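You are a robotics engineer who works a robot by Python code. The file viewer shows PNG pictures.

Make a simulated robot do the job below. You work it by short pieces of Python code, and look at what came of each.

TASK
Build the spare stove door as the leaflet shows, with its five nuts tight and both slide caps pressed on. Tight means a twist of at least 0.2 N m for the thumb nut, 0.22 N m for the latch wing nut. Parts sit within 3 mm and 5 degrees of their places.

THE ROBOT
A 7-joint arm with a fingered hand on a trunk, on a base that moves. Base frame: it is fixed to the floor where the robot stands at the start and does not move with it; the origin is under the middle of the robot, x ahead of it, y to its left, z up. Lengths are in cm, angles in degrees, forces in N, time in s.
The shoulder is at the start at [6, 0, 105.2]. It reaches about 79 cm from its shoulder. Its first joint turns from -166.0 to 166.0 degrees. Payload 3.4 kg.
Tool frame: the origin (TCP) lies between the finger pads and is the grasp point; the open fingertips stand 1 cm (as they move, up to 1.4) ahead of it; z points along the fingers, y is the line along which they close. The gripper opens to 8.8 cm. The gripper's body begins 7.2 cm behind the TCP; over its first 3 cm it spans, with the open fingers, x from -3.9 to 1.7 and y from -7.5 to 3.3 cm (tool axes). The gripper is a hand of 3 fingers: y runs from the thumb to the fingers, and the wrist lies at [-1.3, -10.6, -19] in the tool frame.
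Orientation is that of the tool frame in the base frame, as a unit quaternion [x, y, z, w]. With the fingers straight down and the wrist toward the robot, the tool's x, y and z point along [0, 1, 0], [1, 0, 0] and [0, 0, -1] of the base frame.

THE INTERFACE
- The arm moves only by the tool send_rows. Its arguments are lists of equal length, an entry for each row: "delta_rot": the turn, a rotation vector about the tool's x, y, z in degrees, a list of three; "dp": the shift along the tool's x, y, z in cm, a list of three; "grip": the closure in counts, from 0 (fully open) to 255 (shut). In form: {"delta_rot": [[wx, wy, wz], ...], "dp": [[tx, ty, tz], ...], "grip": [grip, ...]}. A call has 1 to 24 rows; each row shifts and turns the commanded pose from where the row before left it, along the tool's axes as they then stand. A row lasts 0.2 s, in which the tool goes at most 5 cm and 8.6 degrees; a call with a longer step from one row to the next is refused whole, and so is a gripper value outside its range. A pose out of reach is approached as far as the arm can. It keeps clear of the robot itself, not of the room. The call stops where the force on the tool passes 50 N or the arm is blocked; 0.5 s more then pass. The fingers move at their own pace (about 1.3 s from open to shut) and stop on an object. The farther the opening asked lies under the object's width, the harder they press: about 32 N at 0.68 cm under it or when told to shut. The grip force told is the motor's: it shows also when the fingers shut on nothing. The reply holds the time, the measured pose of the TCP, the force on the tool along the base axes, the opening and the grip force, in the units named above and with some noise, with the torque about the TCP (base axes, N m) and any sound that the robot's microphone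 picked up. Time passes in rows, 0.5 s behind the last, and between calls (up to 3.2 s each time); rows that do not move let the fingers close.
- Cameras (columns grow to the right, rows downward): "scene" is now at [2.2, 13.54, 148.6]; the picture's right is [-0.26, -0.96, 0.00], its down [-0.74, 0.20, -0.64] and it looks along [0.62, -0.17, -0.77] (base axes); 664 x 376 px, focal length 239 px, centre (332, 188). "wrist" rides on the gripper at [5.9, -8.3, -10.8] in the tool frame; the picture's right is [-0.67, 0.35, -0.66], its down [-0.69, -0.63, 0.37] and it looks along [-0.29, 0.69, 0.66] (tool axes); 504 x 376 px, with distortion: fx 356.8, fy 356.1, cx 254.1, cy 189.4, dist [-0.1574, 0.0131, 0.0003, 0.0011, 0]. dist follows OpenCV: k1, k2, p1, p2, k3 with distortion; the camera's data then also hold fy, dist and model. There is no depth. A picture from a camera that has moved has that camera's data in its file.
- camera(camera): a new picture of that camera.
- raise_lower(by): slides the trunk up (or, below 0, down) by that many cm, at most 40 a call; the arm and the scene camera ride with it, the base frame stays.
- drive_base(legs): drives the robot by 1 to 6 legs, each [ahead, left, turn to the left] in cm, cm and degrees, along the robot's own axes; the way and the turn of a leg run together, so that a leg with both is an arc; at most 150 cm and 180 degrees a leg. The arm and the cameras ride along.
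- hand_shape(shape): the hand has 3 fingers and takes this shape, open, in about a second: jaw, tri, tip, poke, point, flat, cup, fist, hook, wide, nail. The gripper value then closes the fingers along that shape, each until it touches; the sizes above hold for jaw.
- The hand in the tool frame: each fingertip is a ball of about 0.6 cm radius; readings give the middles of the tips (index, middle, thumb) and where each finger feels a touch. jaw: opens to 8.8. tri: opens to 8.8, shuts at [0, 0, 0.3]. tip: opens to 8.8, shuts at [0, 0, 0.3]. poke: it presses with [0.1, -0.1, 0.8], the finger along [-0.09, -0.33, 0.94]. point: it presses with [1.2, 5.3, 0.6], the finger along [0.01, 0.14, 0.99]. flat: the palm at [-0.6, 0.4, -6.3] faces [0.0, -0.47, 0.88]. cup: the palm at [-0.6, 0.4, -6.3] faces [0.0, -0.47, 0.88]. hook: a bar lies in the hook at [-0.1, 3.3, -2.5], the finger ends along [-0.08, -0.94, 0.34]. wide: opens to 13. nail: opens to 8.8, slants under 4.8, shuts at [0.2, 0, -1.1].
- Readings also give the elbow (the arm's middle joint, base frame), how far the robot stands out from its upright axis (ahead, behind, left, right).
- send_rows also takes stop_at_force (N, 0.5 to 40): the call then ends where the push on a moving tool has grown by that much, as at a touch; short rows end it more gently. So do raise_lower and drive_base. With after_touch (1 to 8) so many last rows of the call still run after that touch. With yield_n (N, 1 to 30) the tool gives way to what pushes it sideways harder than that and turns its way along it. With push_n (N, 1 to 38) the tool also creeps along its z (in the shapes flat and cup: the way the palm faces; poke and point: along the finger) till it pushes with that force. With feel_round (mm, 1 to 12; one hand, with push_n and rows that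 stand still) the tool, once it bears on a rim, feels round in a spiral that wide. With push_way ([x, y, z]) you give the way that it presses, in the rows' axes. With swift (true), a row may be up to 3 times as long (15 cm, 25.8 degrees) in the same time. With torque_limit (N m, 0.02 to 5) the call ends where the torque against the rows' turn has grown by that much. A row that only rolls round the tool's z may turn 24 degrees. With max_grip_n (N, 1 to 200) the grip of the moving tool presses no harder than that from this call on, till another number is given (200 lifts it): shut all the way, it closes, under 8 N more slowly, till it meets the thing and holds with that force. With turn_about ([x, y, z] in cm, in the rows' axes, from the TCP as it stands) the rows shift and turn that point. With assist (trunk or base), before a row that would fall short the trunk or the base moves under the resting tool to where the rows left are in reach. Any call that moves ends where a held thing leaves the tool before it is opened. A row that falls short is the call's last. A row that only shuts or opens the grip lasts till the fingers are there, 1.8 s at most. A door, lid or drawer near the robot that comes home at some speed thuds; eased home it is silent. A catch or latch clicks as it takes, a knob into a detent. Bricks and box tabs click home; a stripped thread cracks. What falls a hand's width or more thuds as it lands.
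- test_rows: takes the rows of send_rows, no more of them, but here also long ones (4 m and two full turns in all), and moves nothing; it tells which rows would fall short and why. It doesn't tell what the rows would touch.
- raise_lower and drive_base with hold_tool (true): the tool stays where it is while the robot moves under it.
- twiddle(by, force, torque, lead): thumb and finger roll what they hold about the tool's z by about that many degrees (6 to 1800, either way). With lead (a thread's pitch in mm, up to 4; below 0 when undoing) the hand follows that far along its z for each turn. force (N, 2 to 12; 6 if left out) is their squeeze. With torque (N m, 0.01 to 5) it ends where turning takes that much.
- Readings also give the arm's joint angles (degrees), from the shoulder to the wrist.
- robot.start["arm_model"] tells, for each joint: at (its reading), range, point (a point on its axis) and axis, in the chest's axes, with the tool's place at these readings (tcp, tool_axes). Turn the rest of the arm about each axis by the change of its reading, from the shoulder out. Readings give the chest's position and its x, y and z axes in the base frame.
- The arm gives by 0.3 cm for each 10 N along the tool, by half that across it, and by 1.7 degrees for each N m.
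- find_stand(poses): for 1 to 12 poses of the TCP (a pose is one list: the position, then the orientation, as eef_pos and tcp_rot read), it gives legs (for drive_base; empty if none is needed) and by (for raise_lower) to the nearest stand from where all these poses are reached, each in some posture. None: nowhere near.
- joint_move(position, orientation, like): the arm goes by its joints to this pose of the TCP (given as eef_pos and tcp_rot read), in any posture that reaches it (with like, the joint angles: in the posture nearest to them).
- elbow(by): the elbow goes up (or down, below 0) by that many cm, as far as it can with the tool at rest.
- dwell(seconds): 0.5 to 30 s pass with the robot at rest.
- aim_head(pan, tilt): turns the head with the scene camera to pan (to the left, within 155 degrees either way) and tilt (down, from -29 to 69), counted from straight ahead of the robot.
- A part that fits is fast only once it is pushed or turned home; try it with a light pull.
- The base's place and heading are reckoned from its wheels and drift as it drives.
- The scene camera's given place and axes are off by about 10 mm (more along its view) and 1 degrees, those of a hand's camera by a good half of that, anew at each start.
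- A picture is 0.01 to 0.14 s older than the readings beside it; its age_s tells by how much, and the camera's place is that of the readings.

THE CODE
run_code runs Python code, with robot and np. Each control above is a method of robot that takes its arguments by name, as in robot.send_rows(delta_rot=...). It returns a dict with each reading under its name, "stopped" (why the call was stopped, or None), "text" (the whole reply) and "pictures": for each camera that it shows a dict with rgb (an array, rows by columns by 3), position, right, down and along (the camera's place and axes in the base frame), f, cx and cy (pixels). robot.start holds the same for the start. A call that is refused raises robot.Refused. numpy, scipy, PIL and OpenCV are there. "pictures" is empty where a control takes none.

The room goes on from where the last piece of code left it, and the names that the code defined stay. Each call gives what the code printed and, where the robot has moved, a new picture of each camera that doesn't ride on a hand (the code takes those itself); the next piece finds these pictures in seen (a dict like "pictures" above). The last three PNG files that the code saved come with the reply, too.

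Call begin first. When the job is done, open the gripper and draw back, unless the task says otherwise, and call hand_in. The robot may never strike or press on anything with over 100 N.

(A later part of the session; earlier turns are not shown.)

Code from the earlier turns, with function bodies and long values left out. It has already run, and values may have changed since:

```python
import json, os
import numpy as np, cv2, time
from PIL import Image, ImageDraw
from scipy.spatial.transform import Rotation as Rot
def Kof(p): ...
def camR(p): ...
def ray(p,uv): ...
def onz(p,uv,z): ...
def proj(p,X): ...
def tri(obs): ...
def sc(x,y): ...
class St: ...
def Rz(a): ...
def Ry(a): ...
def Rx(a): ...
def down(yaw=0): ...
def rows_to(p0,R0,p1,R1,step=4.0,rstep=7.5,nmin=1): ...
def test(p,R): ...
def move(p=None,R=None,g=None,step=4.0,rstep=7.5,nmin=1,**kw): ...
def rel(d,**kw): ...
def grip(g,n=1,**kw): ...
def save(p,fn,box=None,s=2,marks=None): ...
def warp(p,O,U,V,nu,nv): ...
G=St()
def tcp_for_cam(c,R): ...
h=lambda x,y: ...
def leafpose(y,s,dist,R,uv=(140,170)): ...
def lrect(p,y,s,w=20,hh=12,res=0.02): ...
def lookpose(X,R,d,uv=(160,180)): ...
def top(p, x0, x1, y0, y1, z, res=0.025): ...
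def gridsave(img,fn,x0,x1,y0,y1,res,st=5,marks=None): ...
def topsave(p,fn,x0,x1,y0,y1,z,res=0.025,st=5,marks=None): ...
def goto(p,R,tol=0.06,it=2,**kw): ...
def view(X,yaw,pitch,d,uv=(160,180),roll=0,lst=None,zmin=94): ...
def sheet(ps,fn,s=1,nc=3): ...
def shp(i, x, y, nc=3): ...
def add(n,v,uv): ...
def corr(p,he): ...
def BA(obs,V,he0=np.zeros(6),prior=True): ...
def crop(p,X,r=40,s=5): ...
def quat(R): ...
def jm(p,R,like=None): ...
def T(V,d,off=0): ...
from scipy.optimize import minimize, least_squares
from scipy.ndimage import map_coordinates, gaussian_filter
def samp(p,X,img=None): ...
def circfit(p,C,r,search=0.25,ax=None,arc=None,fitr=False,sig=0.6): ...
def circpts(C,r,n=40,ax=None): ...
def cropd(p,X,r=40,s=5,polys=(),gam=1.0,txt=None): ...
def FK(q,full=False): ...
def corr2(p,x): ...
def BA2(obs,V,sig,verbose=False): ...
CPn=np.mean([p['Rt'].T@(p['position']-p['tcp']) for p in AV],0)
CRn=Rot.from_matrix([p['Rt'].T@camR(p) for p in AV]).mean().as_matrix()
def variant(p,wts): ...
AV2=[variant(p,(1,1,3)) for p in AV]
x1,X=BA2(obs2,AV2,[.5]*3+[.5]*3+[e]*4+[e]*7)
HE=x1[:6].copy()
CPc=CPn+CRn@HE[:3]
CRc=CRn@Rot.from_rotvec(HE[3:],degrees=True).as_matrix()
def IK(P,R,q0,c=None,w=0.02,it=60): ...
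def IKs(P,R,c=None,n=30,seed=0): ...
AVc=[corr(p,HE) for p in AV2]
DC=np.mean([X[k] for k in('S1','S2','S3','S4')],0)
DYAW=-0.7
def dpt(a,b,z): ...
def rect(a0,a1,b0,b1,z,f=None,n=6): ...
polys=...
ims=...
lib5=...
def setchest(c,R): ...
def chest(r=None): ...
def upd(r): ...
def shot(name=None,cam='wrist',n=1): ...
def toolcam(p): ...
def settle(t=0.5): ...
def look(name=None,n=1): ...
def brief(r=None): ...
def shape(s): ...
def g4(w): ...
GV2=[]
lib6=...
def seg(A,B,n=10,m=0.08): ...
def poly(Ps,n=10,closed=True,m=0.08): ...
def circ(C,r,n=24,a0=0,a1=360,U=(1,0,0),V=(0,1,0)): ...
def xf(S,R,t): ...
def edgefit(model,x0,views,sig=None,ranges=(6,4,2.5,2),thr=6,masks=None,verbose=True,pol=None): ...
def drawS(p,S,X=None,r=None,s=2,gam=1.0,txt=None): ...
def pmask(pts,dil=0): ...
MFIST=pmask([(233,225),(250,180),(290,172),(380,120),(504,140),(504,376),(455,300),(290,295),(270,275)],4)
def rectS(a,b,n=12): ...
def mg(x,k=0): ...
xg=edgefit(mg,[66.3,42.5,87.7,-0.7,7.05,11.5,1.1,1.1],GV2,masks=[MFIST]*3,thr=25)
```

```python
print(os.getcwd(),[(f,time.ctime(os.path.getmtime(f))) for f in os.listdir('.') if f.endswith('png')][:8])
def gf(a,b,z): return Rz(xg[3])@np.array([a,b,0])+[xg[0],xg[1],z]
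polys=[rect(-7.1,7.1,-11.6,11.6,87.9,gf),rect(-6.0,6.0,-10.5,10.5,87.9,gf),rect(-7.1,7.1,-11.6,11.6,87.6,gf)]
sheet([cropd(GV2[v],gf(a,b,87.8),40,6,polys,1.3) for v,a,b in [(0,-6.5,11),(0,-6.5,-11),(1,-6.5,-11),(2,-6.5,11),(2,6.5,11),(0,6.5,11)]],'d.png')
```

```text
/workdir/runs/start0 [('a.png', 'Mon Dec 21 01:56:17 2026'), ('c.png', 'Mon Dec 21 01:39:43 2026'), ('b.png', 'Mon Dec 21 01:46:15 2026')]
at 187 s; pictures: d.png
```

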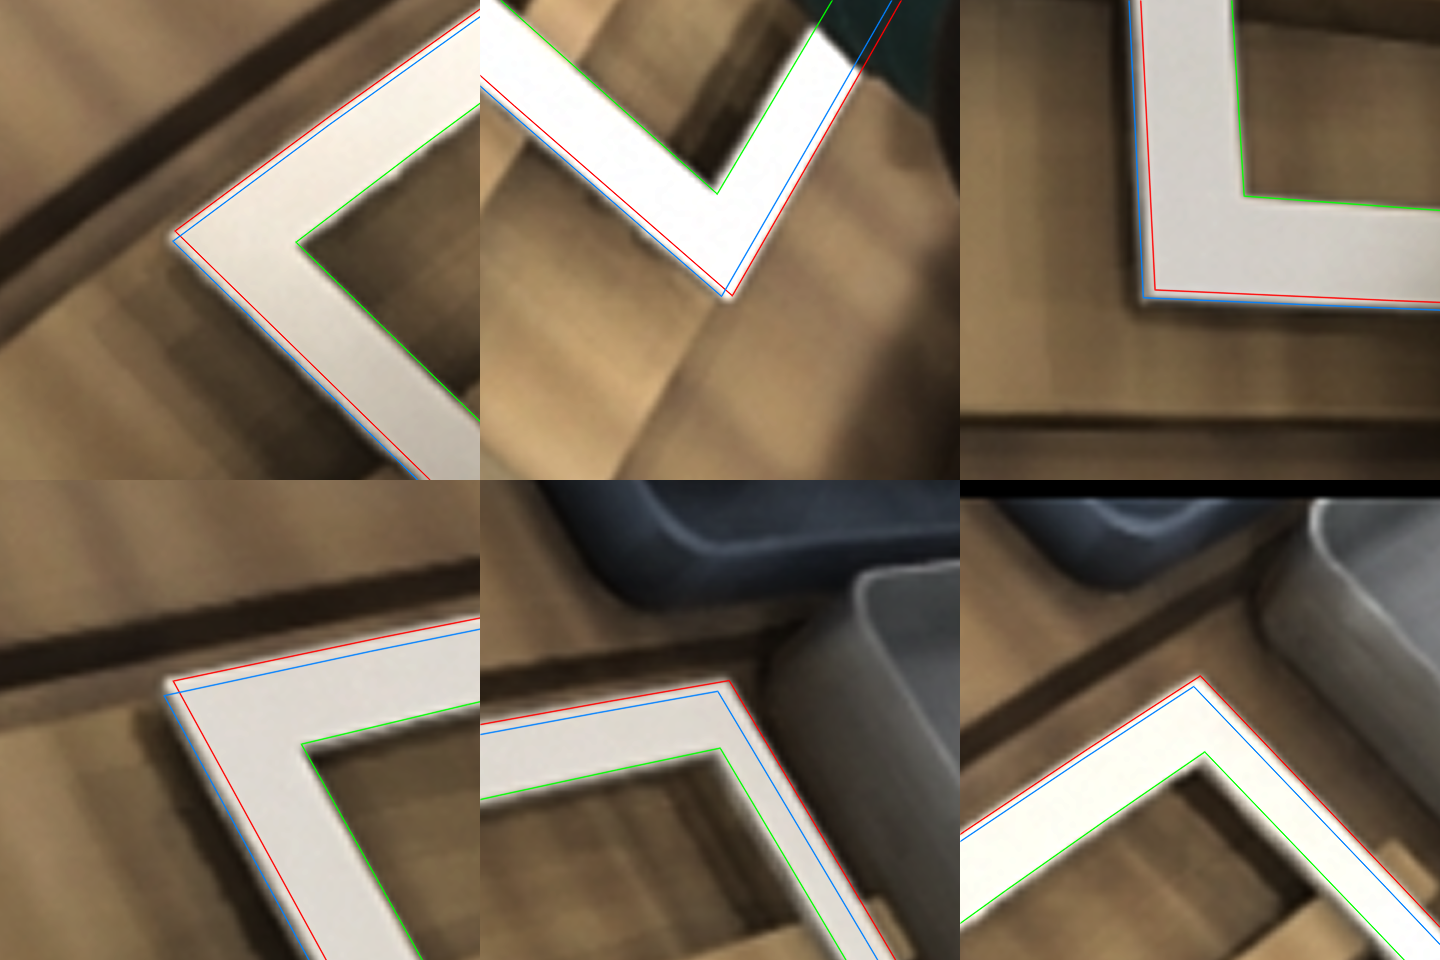

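```python
upd(robot.aim_head(pan=0,tilt=50))
shape('jaw')
Pg=gf(-6.55,0.1,88.0); Rg=down(-0.69)
print(test(Pg,Rg)[:100])
goto(Pg+[0,0,5],Rg,g=170); brief()
goto(Pg,Rg,step=1.0); brief()
p=look('g0'); save(p,'a.png',box=(100,120,400,376),s=3)
```

```text
every row is in reach
fingertips at the last pose, as now bent (base frame): [[65.1, 43.1, 88.0], [6
p [59.8  42.66 92.95] | ft_force: [0.9, 0.0, -0.4] | torque: [0.0, 0.02, 0.01] | finger_gap: 2.78 | finger_force: 0.1 | fingertips: [[0.44, 2.03, 0.3], [-0.86, 2.04, 0.39], [-0.02, -2.14, 0.23]] | joint angles: [-55.6, 56.9, -13.3, 49.1, -22.0, 52.0, 62.0] | joints allow a turn about the tool's z of: [10.0, -90.0]
p [59.75 42.75 87.96] | ft_force: [0.4, 0.3, 0.6] | torque: [0.0, 0.0, -0.01] | finger_gap: 2.78 | finger_force: 0.1 | fingertips: [[0.44, 2.03, 0.3], [-0.86, 2.04, 0.39], [-0.02, -2.14, 0.23]] | joint angles: [-55.8, 61.4, -13.7, 50.4, -22.4, 47.2, 64.3] | joints allow a turn about the tool's z of: [10.0, -90.0]
at 195 s; pictures: scene, a.png
```

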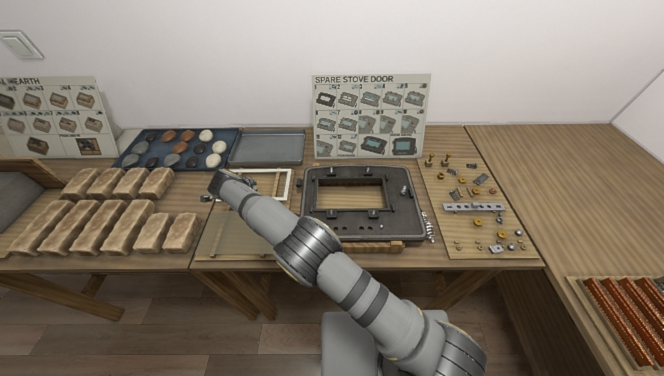

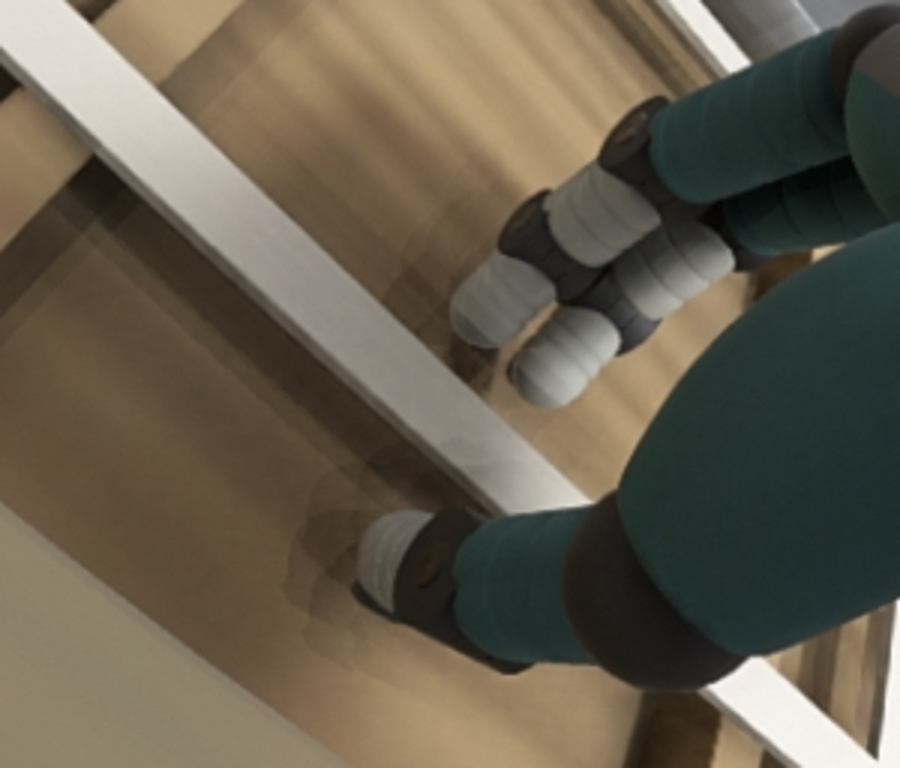

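```python
def ball(p,C,r=0.6):
    v=np.array(C)-p['position'];v/=np.linalg.norm(v);U=np.cross(v,[0,0,1.]);U/=np.linalg.norm(U);V=np.cross(v,U)
    return circpts(C,r,ax=(U,V))
def tipsim(p,r=70,s=4,extra=()):
    q=toolcam(p); return cropd(q,[0,0,0],r,s,[ball(q,f) for f in p['rd']['fingertips']]+list(extra))
a=tipsim(p)
r=grip(255,max_grip_n=8); brief()
p=look('g1'); b=tipsim(p); brief()
rel([0,0,1.5],step=0.5); brief()
p=look('g2'); c=tipsim(p)
sheet([a,b,c],'a.png'); save(p,'b.png')
```

```text
p [59.75 42.76 88.  ] | ft_force: [0.0, 0.1, -0.3] | mean force: [0.15, 0.1, 0.35] | torque: [-0.03, 0.0, 0.0] | finger_gap: 0.69 | finger_force: 8.0 | fingertips: [[0.48, 1.0, 0.29], [-1.04, 0.98, 0.39], [0.1, -1.02, 0.15]] | touch: [[0.54, 0.55, 0.34], [-1.01, 0.7, 0.36], [-0.01, -0.64, 0.21]] | joint angles: [-55.8, 61.3, -13.7, 50.5, -22.4, 47.1, 64.4] | joints allow a turn about the tool's z of: [10.0, -90.0]
p [59.77 42.79 88.04] | ft_force: [-0.3, 0.4, -0.3] | mean force: [-0.02, 0.19, 0.42] | torque: [0.03, 0.0, 0.03] | finger_gap: 0.74 | finger_force: 8.0 | fingertips: [[0.45, 0.87, 0.27], [-0.98, 0.98, 0.37], [0.1, -1.02, 0.15]] | touch: [[0.51, 0.59, 0.24], [-0.99, 0.55, 0.19], [-0.03, -0.51, 0.21]] | joint angles: [-55.8, 61.3, -13.7, 50.4, -22.4, 47.1, 64.3]
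p [59.8  42.82 89.32] | ft_force: [-0.5, 0.3, 0.5] | torque: [-0.04, 0.0, 0.02] | finger_gap: 0.74 | finger_force: 7.9 | fingertips: [[0.45, 0.87, 0.27], [-0.98, 0.98, 0.37], [0.1, -1.02, 0.15]] | touch: [[0.5, 0.57, 0.29], [-1.07, 0.56, 0.3], [0.03, -0.6, 0.29]] | joint angles: [-55.6, 60.2, -13.4, 50.0, -22.2, 48.4, 63.4] | joints allow a turn about the tool's z of: [10.0, -90.0]
at 199 s; pictures: scene, a.png, b.png
```

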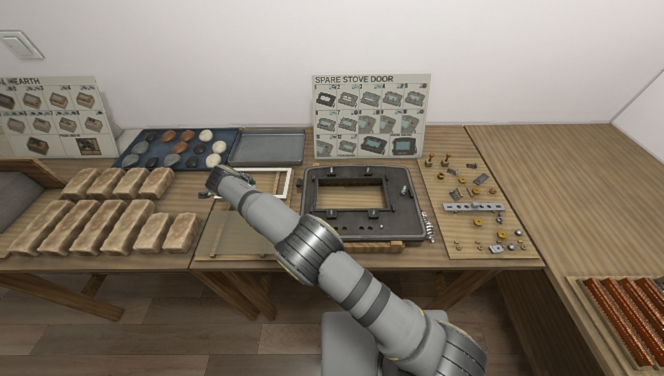

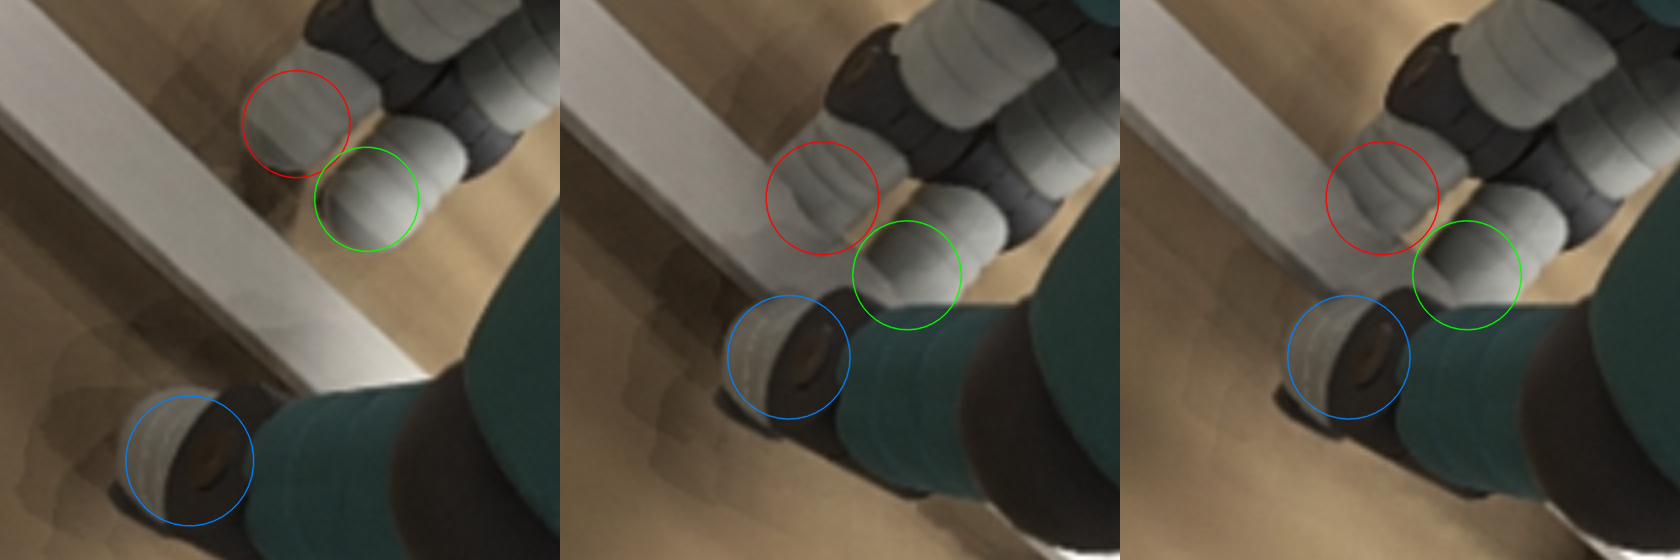

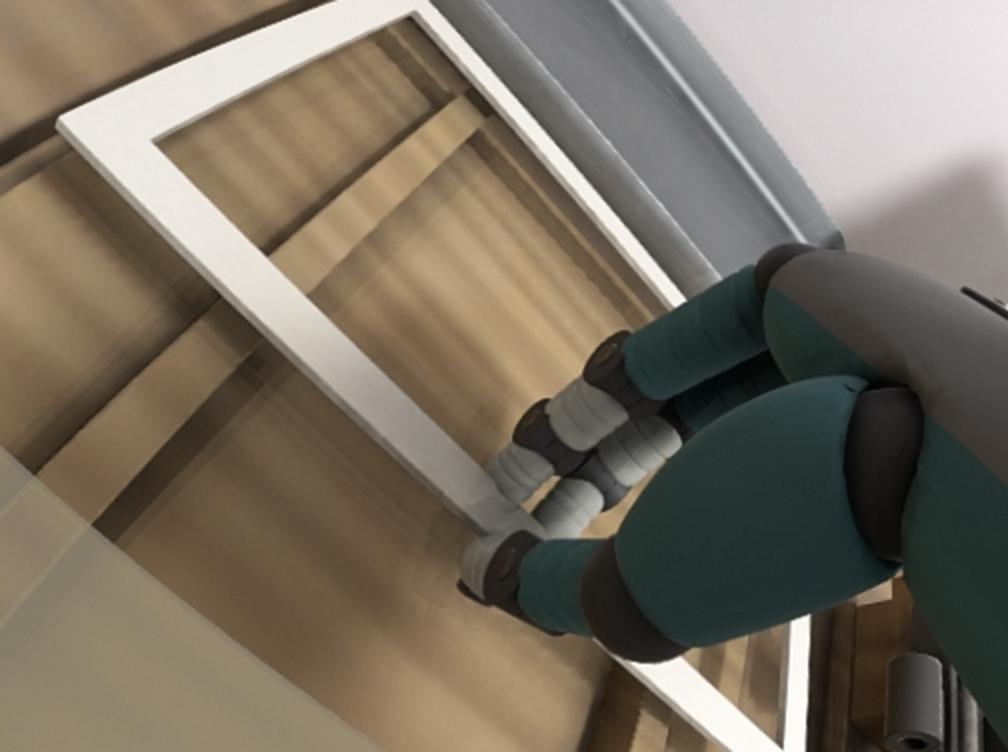

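```python
MJAW=pmask([(225,290),(238,232),(258,200),(300,165),(380,120),(504,140),(504,376),(455,300),(345,335),(300,325),(262,318)],4)
def pose6(x,R0): return Rot.from_rotvec(x[3:6],degrees=True).as_matrix()@R0
def slab(p,R,t,a,b,th,inner=False,n=12):
    # silhouette edges of a slab's outline (top at +th/2) as seen from p
    c=R.T@(p['position']-t); out=[]
    for (A,B,nr) in [((-a,-b),(a,-b),(0,-1)),((a,-b),(a,b),(1,0)),((a,b),(-a,b),(0,1)),((-a,b),(-a,-b),(-1,0))]:
        facing=np.dot(nr,c[:2]-np.array(A))>0
        if inner: facing=not facing
        z=-th/2 if facing else th/2
        out.append(seg([*A,z],[*B,z],n))
    return xf(np.concatenate(out),R,t)
def fitgasket(p,t0,R0,mask=MJAW,**kw):
    def m(x,k):
        R=pose6(x,R0); return np.r_[slab(p,R,x[:3],7.14,11.63,0.3,n=20),slab(p,R,x[:3],5.98,10.47,0.3,True,n=20)]
    x=edgefit(m,np.r_[t0,0,0,0],[p],masks=[mask],thr=25,**kw); return x[:3],pose6(x,R0),m(x,0)
t,R,S=fitgasket(G.pics['g1'],gf(0,0,87.75),Rz(-0.69))
tl=G.pics['g1']['Rt'].T@(t-G.pics['g1']['tcp']); Rl=G.pics['g1']['Rt'].T@R
print(t,Rot.from_matrix(R).as_rotvec(degrees=True),tl)
rel([0,0,3],step=0.8)
p=look('g3'); brief()
t,R,S=fitgasket(p,G.p+G.R@tl,G.R@Rl,ranges=(14,10,6,4,2))
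print(t,Rot.from_matrix(R).as_rotvec(degrees=True))
Image.fromarray(drawS(p,S)).save('a.png')
```

```text
fit [66.31, 42.54, 87.74, -0.16, 0.21, -0.34] n 81 med 0.23 inl 78
[66.31 42.54 87.74] [-0.16  0.2  -1.03] [-0.21  6.54  0.3 ]
p [59.76 42.93 92.45] | ft_force: [-0.4, 0.1, -0.2] | mean force: [-0.24, 0.28, 0.1] | torque: [-0.02, 0.0, 0.02] | finger_gap: 0.74 | finger_force: 8.0 | fingertips: [[0.45, 0.87, 0.27], [-0.98, 0.98, 0.37], [0.1, -1.02, 0.15]] | touch: [[0.51, 0.6, 0.34], [-0.99, 0.58, 0.28], [-0.09, -0.63, 0.27]] | joint angles: [-55.2, 58.3, -12.8, 47.4, -21.6, 52.4, 61.1]
fit [66.62, 42.61, 91.93, -0.19, -0.3, -1.44] n 65 med 0.19 inl 56
[66.62 42.61 91.93] [-0.35 -0.08 -2.51]
at 201 s; pictures: scene, a.png
```

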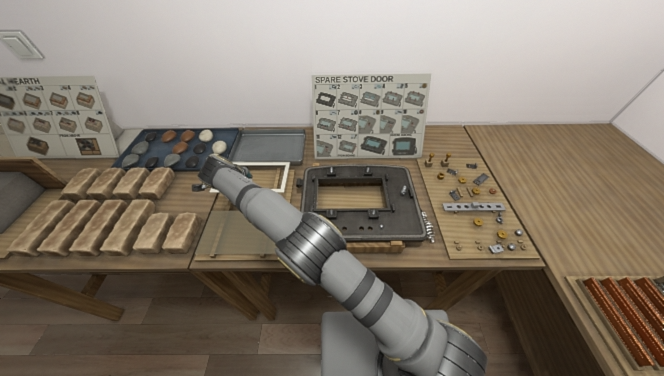

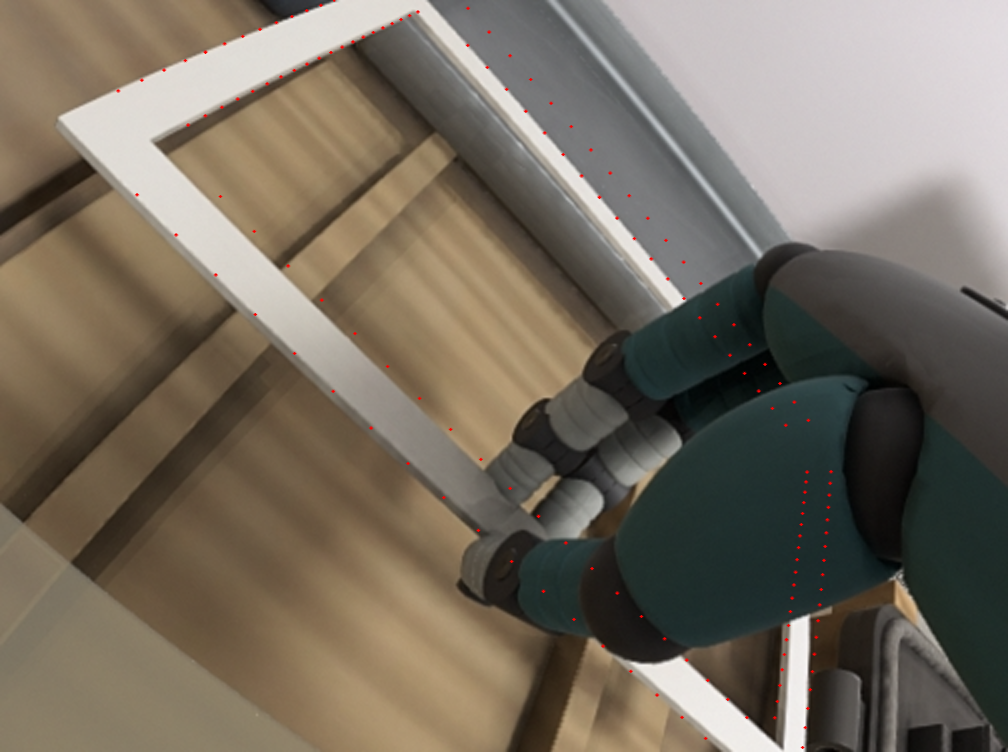

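```python
def fitgasket(p,t0,R0,mask=MJAW,**kw):
    piv=t0+R0@[-6.55,0,0]
    def m(x,k):
        R=pose6(x,R0); t=piv+x[:3]+R@[6.55,0,0]
        return np.r_[slab(p,R,t,7.14,11.63,0.3,n=20),slab(p,R,t,5.98,10.47,0.3,True,n=20)]
    x=edgefit(m,np.zeros(6),[p],masks=[mask],thr=15,pol=[1]*80+[-1]*80,**kw); R=pose6(x,R0)
    return piv+x[:3]+R@[6.55,0,0],R,m(x,0)
t,R,S=fitgasket(p,G.p+G.R@tl,G.R@Rl,ranges=(14,10,6,4,2),sig=[.05,.05,.05,5,5,5])
print(t,Rot.from_matrix(R).as_rotvec(degrees=True))
tl=G.R.T@(t-G.p); Rl=G.R.T@R; print(tl)
Image.fromarray(drawS(p,S)).save('e.png')
```

```text
fit [0.08, 0.01, -0.09, 0.29, 2.36, -0.29] n 71 med 0.2 inl 70
[66.37 42.65 91.79] [ 0.1   2.58 -1.36]
[-0.23  6.61  0.65]
at 201 s; pictures: e.png
```

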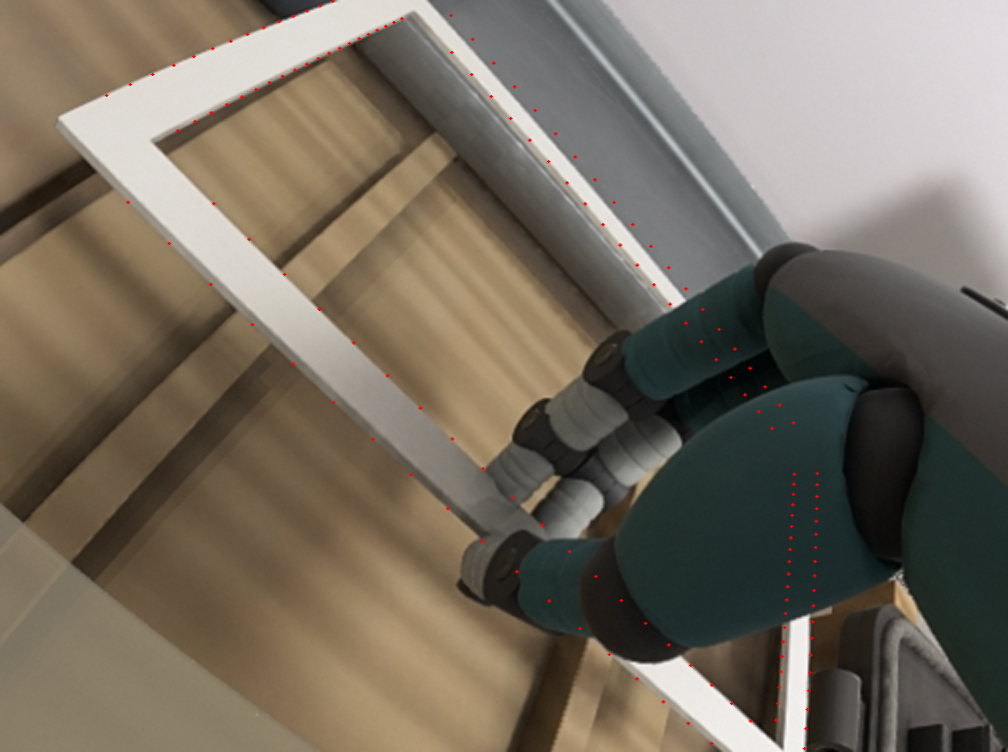

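```python
def pnp(p,pts,uvs,t0,R0,sig=None):
    pts=np.array(pts,float);uvs=np.array(uvs,float); sig=np.array(sig if sig is not None else [5,5,5,30,30,30],float)
    s=least_squares(lambda x:np.r_[(np.atleast_2d(proj(p,pts@pose6(x,R0).T+t0+x[:3]))-uvs).ravel(),x/sig],np.zeros(6))
    print('pnp res',np.round(s.fun[:-6],1)); return t0+s.x[:3],pose6(s.x,R0)
t,R=pnp(p,[[-7.14,11.63,0.15],[-5.98,10.47,0.15],[5.98,10.47,-0.15],[-5.98,-10.47,0.15],[-5.98,0.7,0.15]],[h(56,121),h(151,141),h(413,15),h(786,752),h(487,476)],t,R)
print(t,Rot.from_matrix(R).as_rotvec(degrees=True))
t,R,S=fitgasket(p,t,R,ranges=(4,3,2),sig=[.2,.2,.2,5,5,5])
print(t,Rot.from_matrix(R).as_rotvec(degrees=True))
t1,R1_,S1=fitgasket(G.pics['g1'],gf(0,0,87.75),Rz(-0.69))
sheet([drawS(p,S),drawS(G.pics['g1'],S1)],'a.png',nc=2,s=0.8)
```

```text
pnp res [ 1.2 -0.1 -3.6 -0.5  2.1  1.6 -0.7 -1.4  1.5  0.5]
[66.53 42.78 91.76] [-2.71  0.93 -3.18]
fit [-0.12, -0.29, 0.18, 2.6, 1.45, 1.6] n 71 med 0.19 inl 71
[66.41 42.68 91.76] [-0.16  2.41 -1.52]
fit [-0.0, 0.14, -0.01, -0.38, 0.11, -0.53] n 81 med 0.2 inl 79
at 201 s; pictures: a.png
```

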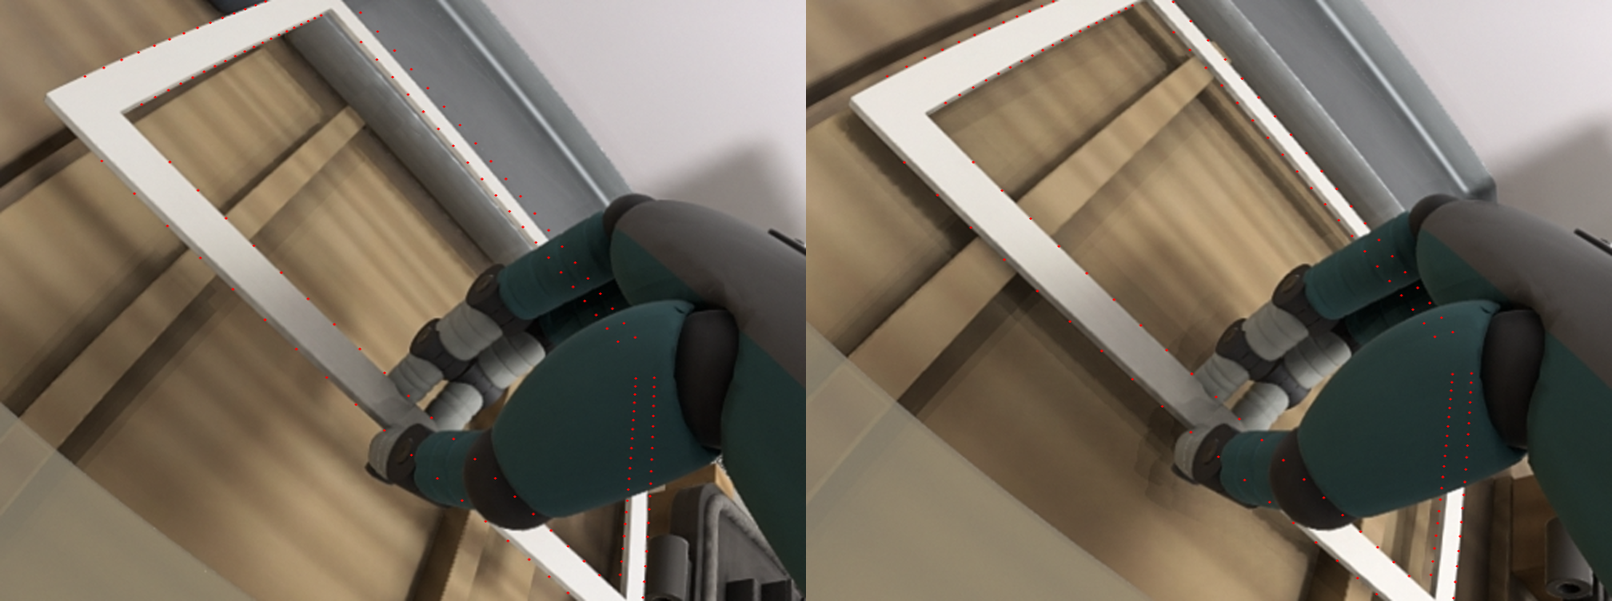

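```python
a=G.pics['g1']['rgb'].min(2);b=G.pics['g3']['rgb'].min(2)
save(np.dstack([a,b,b]),'a.png',s=2.5)
print(G.pics['g3']['Rt'].T@(G.pics['g3']['position']-G.pics['g3']['tcp']),CPc)
```

```text
[  6.33  -8.28 -10.48] [  6.3   -8.3  -10.49]
at 201 s; pictures: a.png
```

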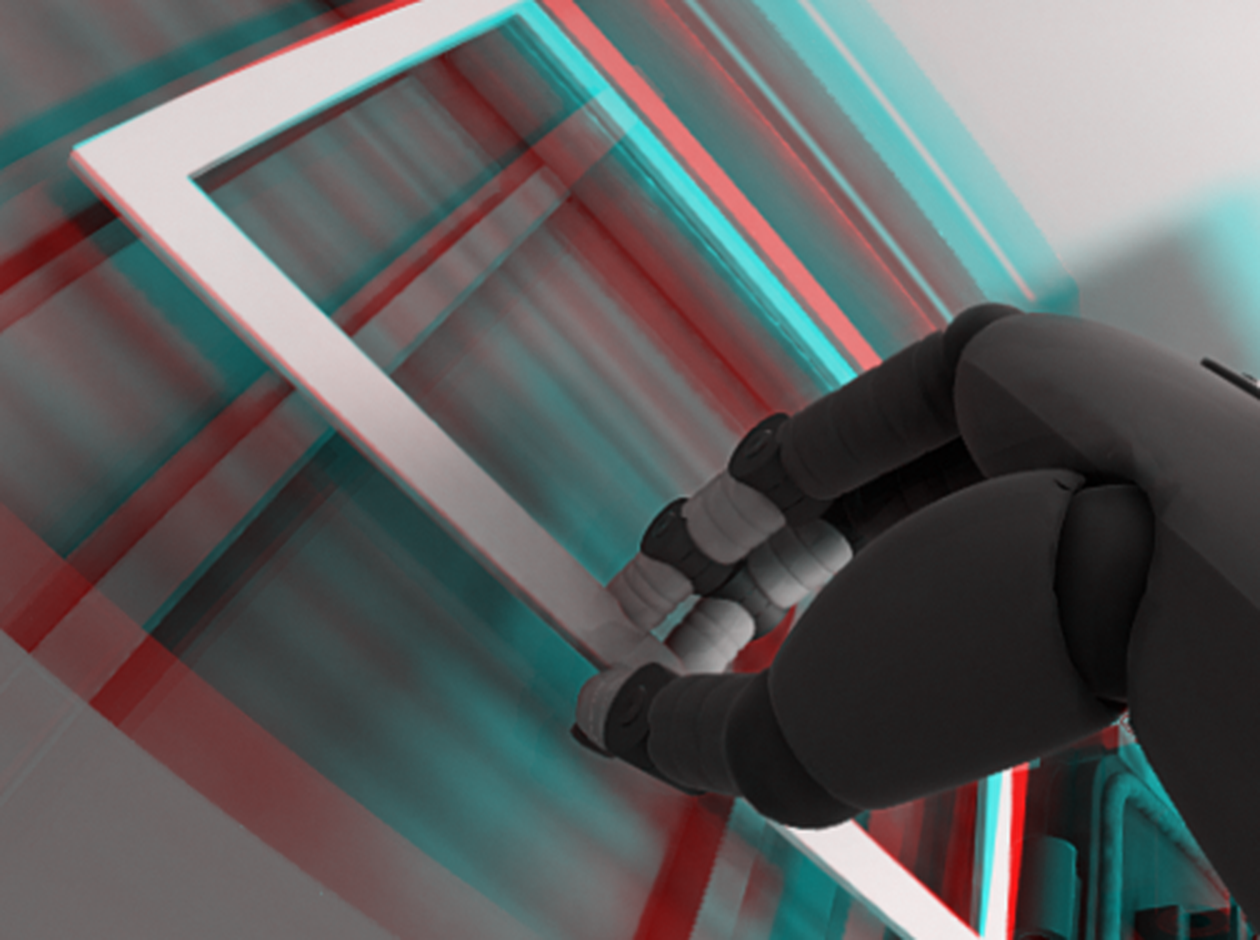

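```python
g1=G.pics['g1']; piv=g1['Rt'].T@(t1+R1_@[-6.55,0,0]-g1['tcp']); Rl=g1['Rt'].T@R1_; print(piv)
R0=G.R@Rl@Ry(5); t0=G.p+G.R@piv+R0@[6.55,0,0]
t,R,S=fitgasket(p,t0,R0,ranges=(4,3,2),sig=[.1,.1,.1,5,5,5])
print(t,Rot.from_matrix(R).as_rotvec(degrees=True))
sheet([drawS(p,S)],'b.png',nc=1)
tl=G.R.T@(t-G.p); Rl=G.R.T@R; print(tl)
```

```text
[-0.08  0.01  0.3 ]
fit [0.08, -0.05, 0.02, 0.37, -0.23, 0.64] n 75 med 0.19 inl 69
[66.38 42.73 91.61] [ 0.01  4.89 -0.63]
[-0.15  6.62  0.83]
at 201 s; pictures: b.png
```

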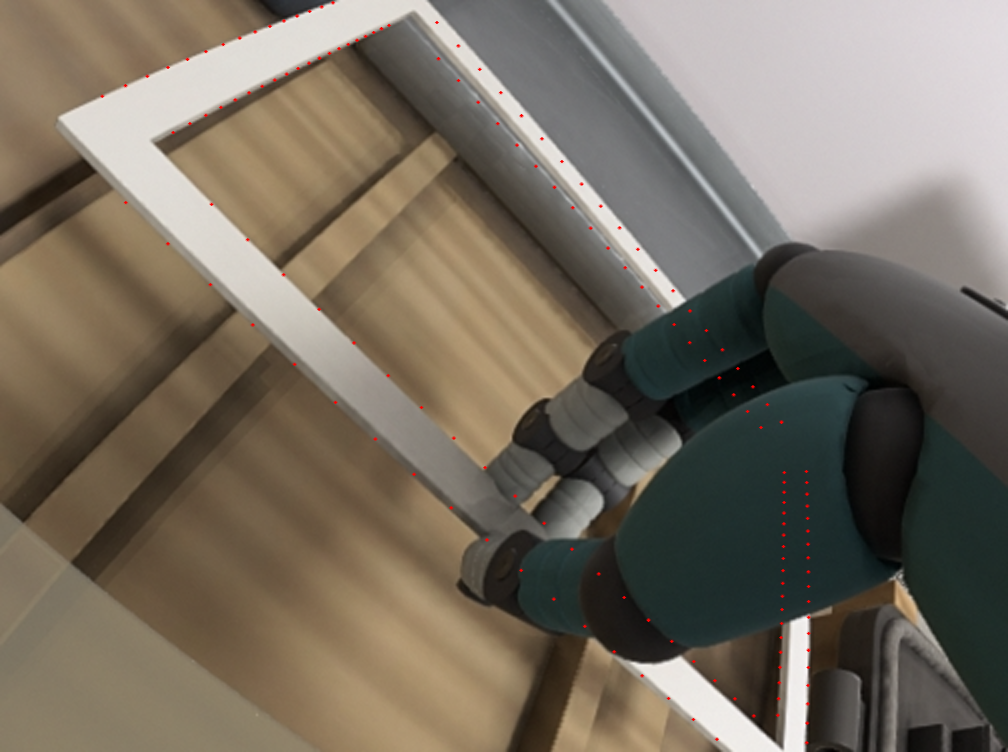

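```python
Rl=g1['Rt'].T@R1_@Ry(4.0); tl=piv+Rl@[6.55,0,0]
def tool_for(tw,Rw,tl,Rl):
    R=Rw@Rl.T; return np.array(tw)-R@tl,R
move(G.p+[-2,-2,7.5],G.R,step=2)
Pt,Rt=tool_for(dpt(0,0,99),Rz(DYAW)@Ry(2),tl,Rl); print(Pt,test(Pt,Rt)[:80])
move(Pt,Rt,step=2.5); brief()
Pt,Rt=tool_for(dpt(0,0,95.6),Rz(DYAW)@Ry(2),tl,Rl)
goto(Pt,Rt,step=1); p=look('g4',n=2); brief()
def doorS():
    S=[rectS(6.0,10.5)+[0,0,92.28,0,0,0]]
    for a in(-8.4,8.4):
        for b in(-6,6): S.append(circ([a,b,94.67],0.21,8))
    return xf(np.concatenate(S),Rz(DYAW),DC)
tw=G.p+G.R@tl;Rw=G.R@Rl
S=np.r_[slab(p,Rw,tw,7.1,11.6,0.25,n=20),slab(p,Rw,tw,6,10.5,0.25,True,n=20),doorS()]
Image.fromarray(drawS(p,S,s=3,gam=0.8)).save('a.png')
```

```text
[51.64 10.27 99.53] every row is in reach
fingertips at the last pose, as now bent (base frame): [[5
p [51.68 10.26 99.72] | ft_force: [0.4, 0.0, -0.1] | torque: [-0.02, 0.02, -0.01] | finger_gap: 0.68 | finger_force: 7.9 | fingertips: [[0.45, 0.87, 0.27], [-0.91, 1.06, 0.29], [0.03, -1.11, 0.32]] | touch: [[0.44, 0.6, 0.35], [-0.93, 0.64, 0.31], [-0.03, -0.54, 0.32]] | joint angles: [-46.9, -9.0, -27.0, 129.3, -37.9, 25.6, 48.9] | joints allow a turn about the tool's z of: [170.0, -10.0]
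p [51.81 10.24 96.15] | ft_force: [0.4, -1.2, 0.5] | mean force: [0.24, -0.27, -0.35] | torque: [-0.01, 0.06, -0.06] | finger_gap: 0.68 | finger_force: 8.1 | fingertips: [[0.45, 0.87, 0.27], [-0.91, 1.06, 0.29], [0.03, -1.11, 0.32]] | touch: [[0.51, 0.54, 0.26], [-0.95, 0.55, 0.21], [-0.07, -0.6, 0.31]] | joint angles: [-44.5, -3.8, -25.8, 132.0, -42.9, 18.6, 55.4]
at 210 s; pictures: scene, a.png
```

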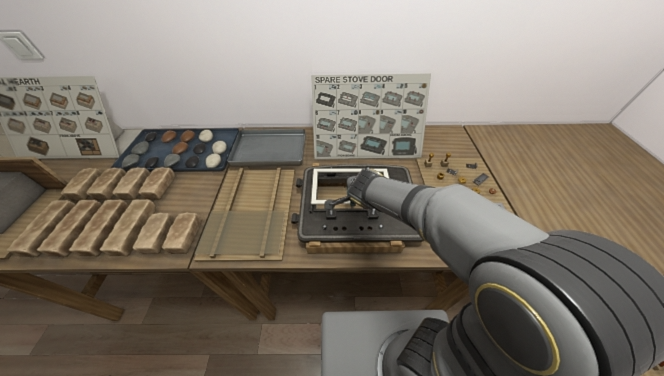

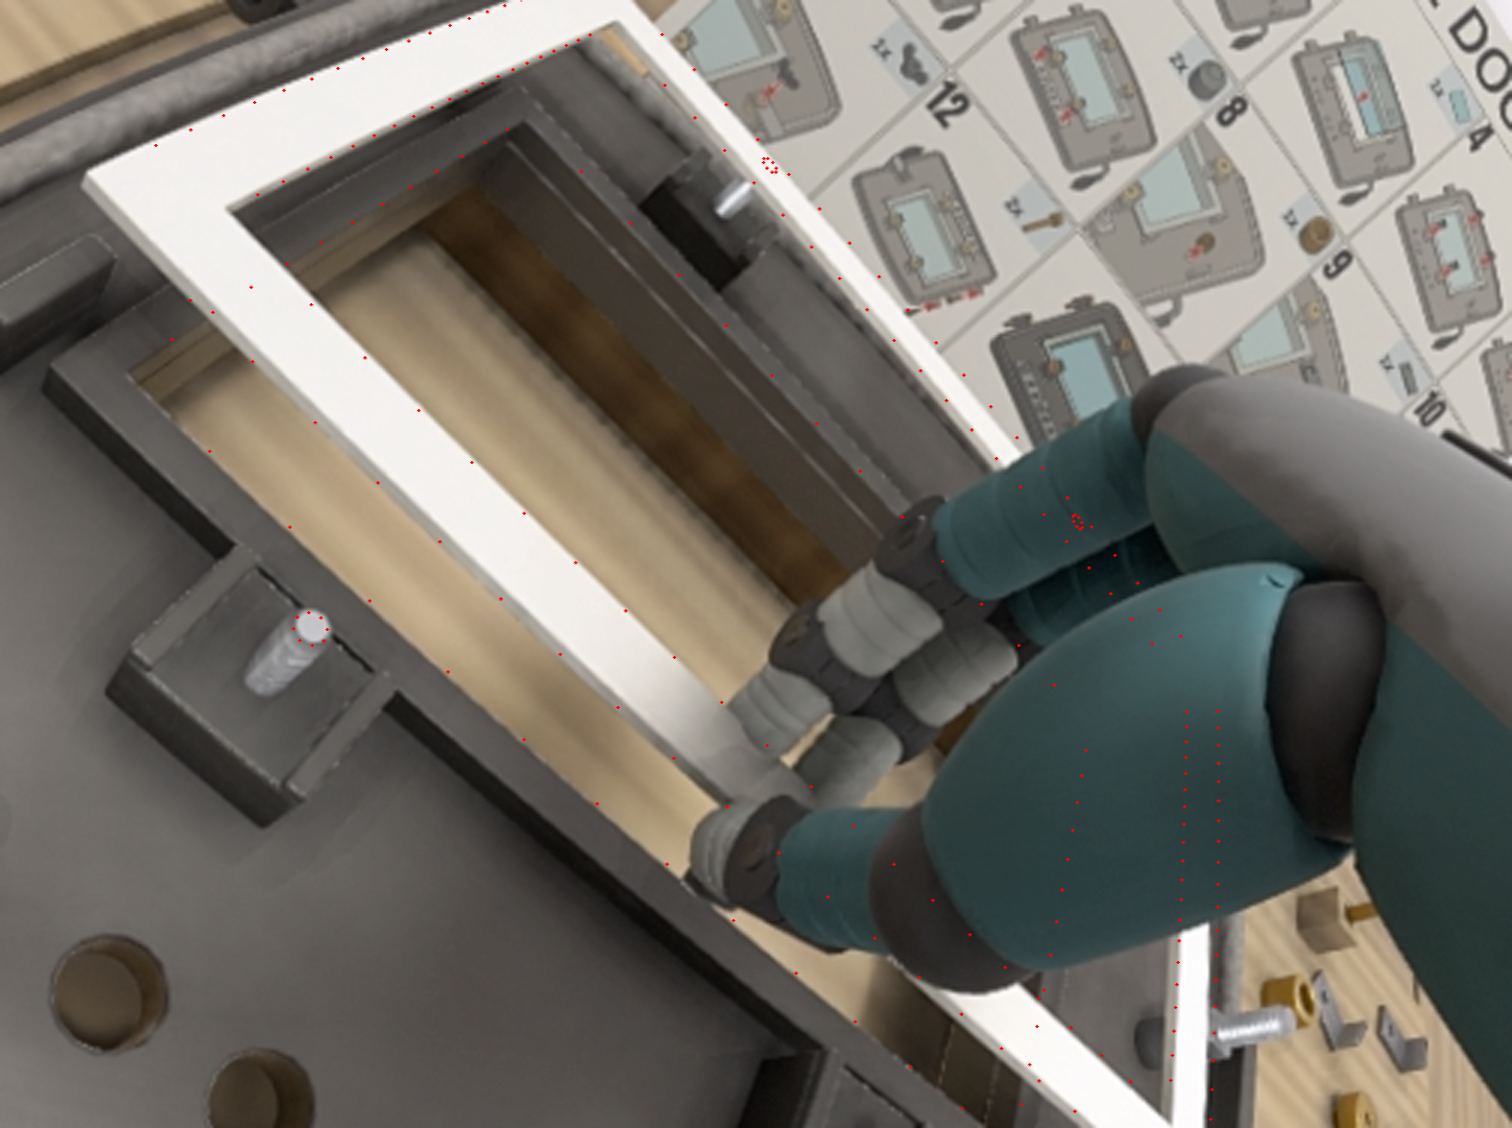

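```python
Pt,Rt=tool_for(dpt(-0.05,0,93.9),Rz(DYAW)@Ry(1.5),tl,Rl)
goto(Pt,Rt,step=0.8); print(Pt); brief()
Pt,Rt=tool_for(dpt(-0.05,0,92.4),Rz(DYAW)@Ry(1.5),tl,Rl)
r=move(Pt,Rt,step=0.15,stop_at_force=2); print(Pt); brief()
p=look('g5',n=2); brief()
S=np.r_[slab(p,Rz(DYAW),dpt(0,0,92.4),7.1,11.6,0.25,n=20),slab(p,Rz(DYAW),dpt(0,0,92.4),6,10.5,0.25,True,n=20)]
Image.fromarray(drawS(p,S,s=3,gam=0.8)).save('a.png')
```

```text
[51.59 10.27 94.38]
p [51.66 10.36 94.42] | ft_force: [-0.3, -0.4, -0.9] | torque: [-0.02, 0.02, 0.0] | finger_gap: 0.68 | finger_force: 8.1 | fingertips: [[0.45, 0.87, 0.27], [-0.91, 1.06, 0.29], [0.03, -1.11, 0.32]] | touch: [[0.55, 0.62, 0.29], [-0.95, 0.61, 0.34], [0.05, -0.57, 0.3]] | joint angles: [-43.1, -1.7, -24.1, 134.2, -54.3, 15.1, 67.9] | joints allow a turn about the tool's z of: [190.0, 0.0]
STOPPED: stopped in row 9: the force on the tool changed by as much as was asked; the commanded pose now lies on the row's line, as far along as the tool got
[51.59 10.27 92.88]
p [51.77 10.11 93.41] | ft_force: [-0.7, 0.3, 1.6] | torque: [-0.03, -0.02, 0.01] | finger_gap: 0.73 | finger_force: 7.4 | fingertips: [[0.48, 0.99, 0.43], [-0.89, 0.83, 0.28], [0.11, -1.02, 0.21]] | touch: [[0.53, 0.59, 0.38], [-0.97, 0.44, 0.32], [0.13, -0.6, 0.15]] | joint angles: [-42.4, 0.2, -24.2, 134.7, -59.7, 13.0, 73.4] | joints allow a turn about the tool's z of: [190.0, 0.0] | stopped in row 9: the force on the tool changed by as much as was asked; the commanded pose now lies on the row's line, as far along as the tool got
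p [51.7  10.16 93.4 ] | ft_force: [-0.3, -0.8, 0.0] | mean force: [-0.2, 0.36, 1.39] | torque: [-0.01, -0.03, -0.01] | finger_gap: 0.73 | finger_force: 7.7 | fingertips: [[0.48, 0.99, 0.43], [-0.89, 0.83, 0.28], [0.11, -1.02, 0.21]] | touch: [[0.48, 0.6, 0.45], [-0.91, 0.5, 0.25], [0.15, -0.62, 0.13]] | joint angles: [-42.4, 0.2, -24.1, 134.6, -58.0, 13.2, 71.9]
at 215 s; pictures: scene, a.png
```

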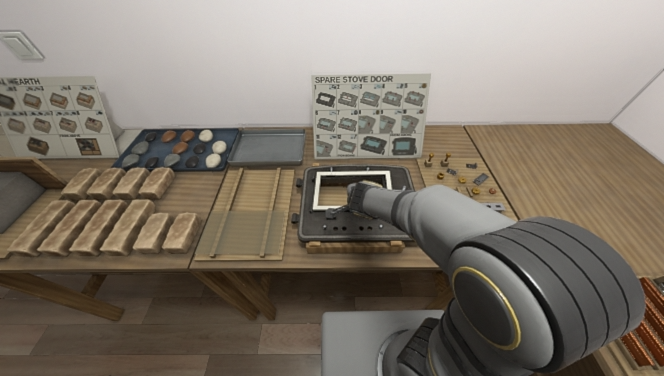

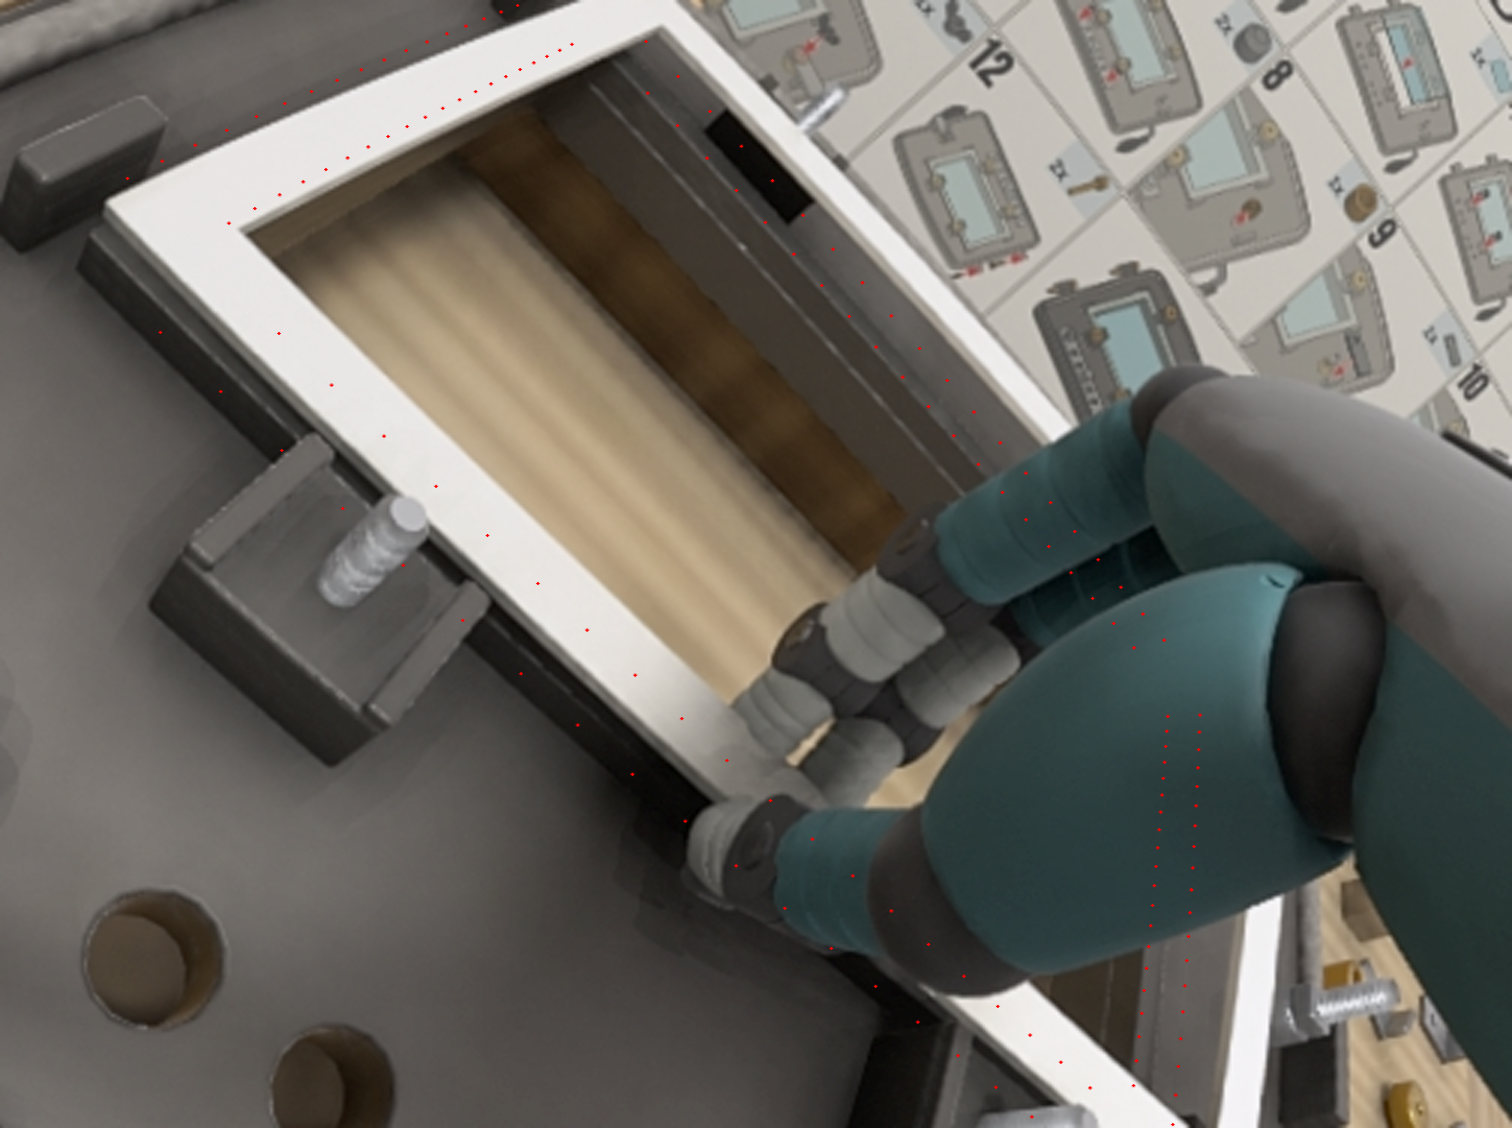

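```python
t,R=pnp(p,[[-7.1,11.6,0.12],[-6,10.5,0.12],[6,10.5,-0.12],[-6,0.7,0.12]],[(107/3,204/3),(240/3,230/3),(660/3,28/3),(733/3,710/3)],G.p+G.R@tl,G.R@Rl)
def fitgasket2(p,t0,R0,mask=MJAW,dims=(7.1,11.6,6,10.5,0.25),sd=0.05,**kw):
    def m(x,k):
        R=pose6(x,R0); t=t0+x[:3]; d=np.array(dims)+x[6:]
        return np.r_[slab(p,R,t,d[0],d[1],d[4],n=24),slab(p,R,t,d[2],d[3],d[4],True,n=24)]
    x=edgefit(m,np.zeros(11),[p],masks=[mask],thr=25,pol=[1]*96+[-1]*96,sig=[1,1,1,5,5,5]+[sd]*5,**kw); R=pose6(x,R0)
    return t0+x[:3],R,m(x,0)
t,R,S=fitgasket2(p,t,R,ranges=(10,8,6,4,3,2))
def indoor(t,R=None):
    a=Rz(-DYAW)@(t-DC)
    return a if R is None else (a,Rot.from_matrix(Rz(-DYAW)@R).as_rotvec(degrees=True))
print(indoor(t,R))
for c in [(-7.1,11.6),(-7.1,-11.6),(7.1,11.6),(7.1,-11.6),(7.1,6),(7.1,-6)]: print(c,indoor(t+R@[c[0],c[1],-0.12]))
Image.fromarray(drawS(p,S,s=3,gam=0.8)).save('b.png')
```

```text
pnp res [ 2.8  0.5 -2.9 -0.9 -0.2 -0.1  0.3  0.5]
fit [-0.38, -0.2, 0.15, 1.85, 2.44, 1.14, -0.16, 0.01, 0.01, -0.02, 0.12] n 108 med 0.13 inl 106
(array([ 0.04, -0.5 , 93.56]), array([-3.86, -3.43, -3.07]))
(-7.1, 11.6) [-6.39 11.41 92.25]
(-7.1, -11.6) [ -7.67 -11.7   93.77]
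(7.1, 11.6) [ 7.77 10.68 93.12]
(7.1, -11.6) [  6.48 -12.43  94.64]
(7.1, 6) [ 7.46  5.1  93.49]
(7.1, -6) [ 6.79 -6.85 94.28]
at 215 s; pictures: b.png
```

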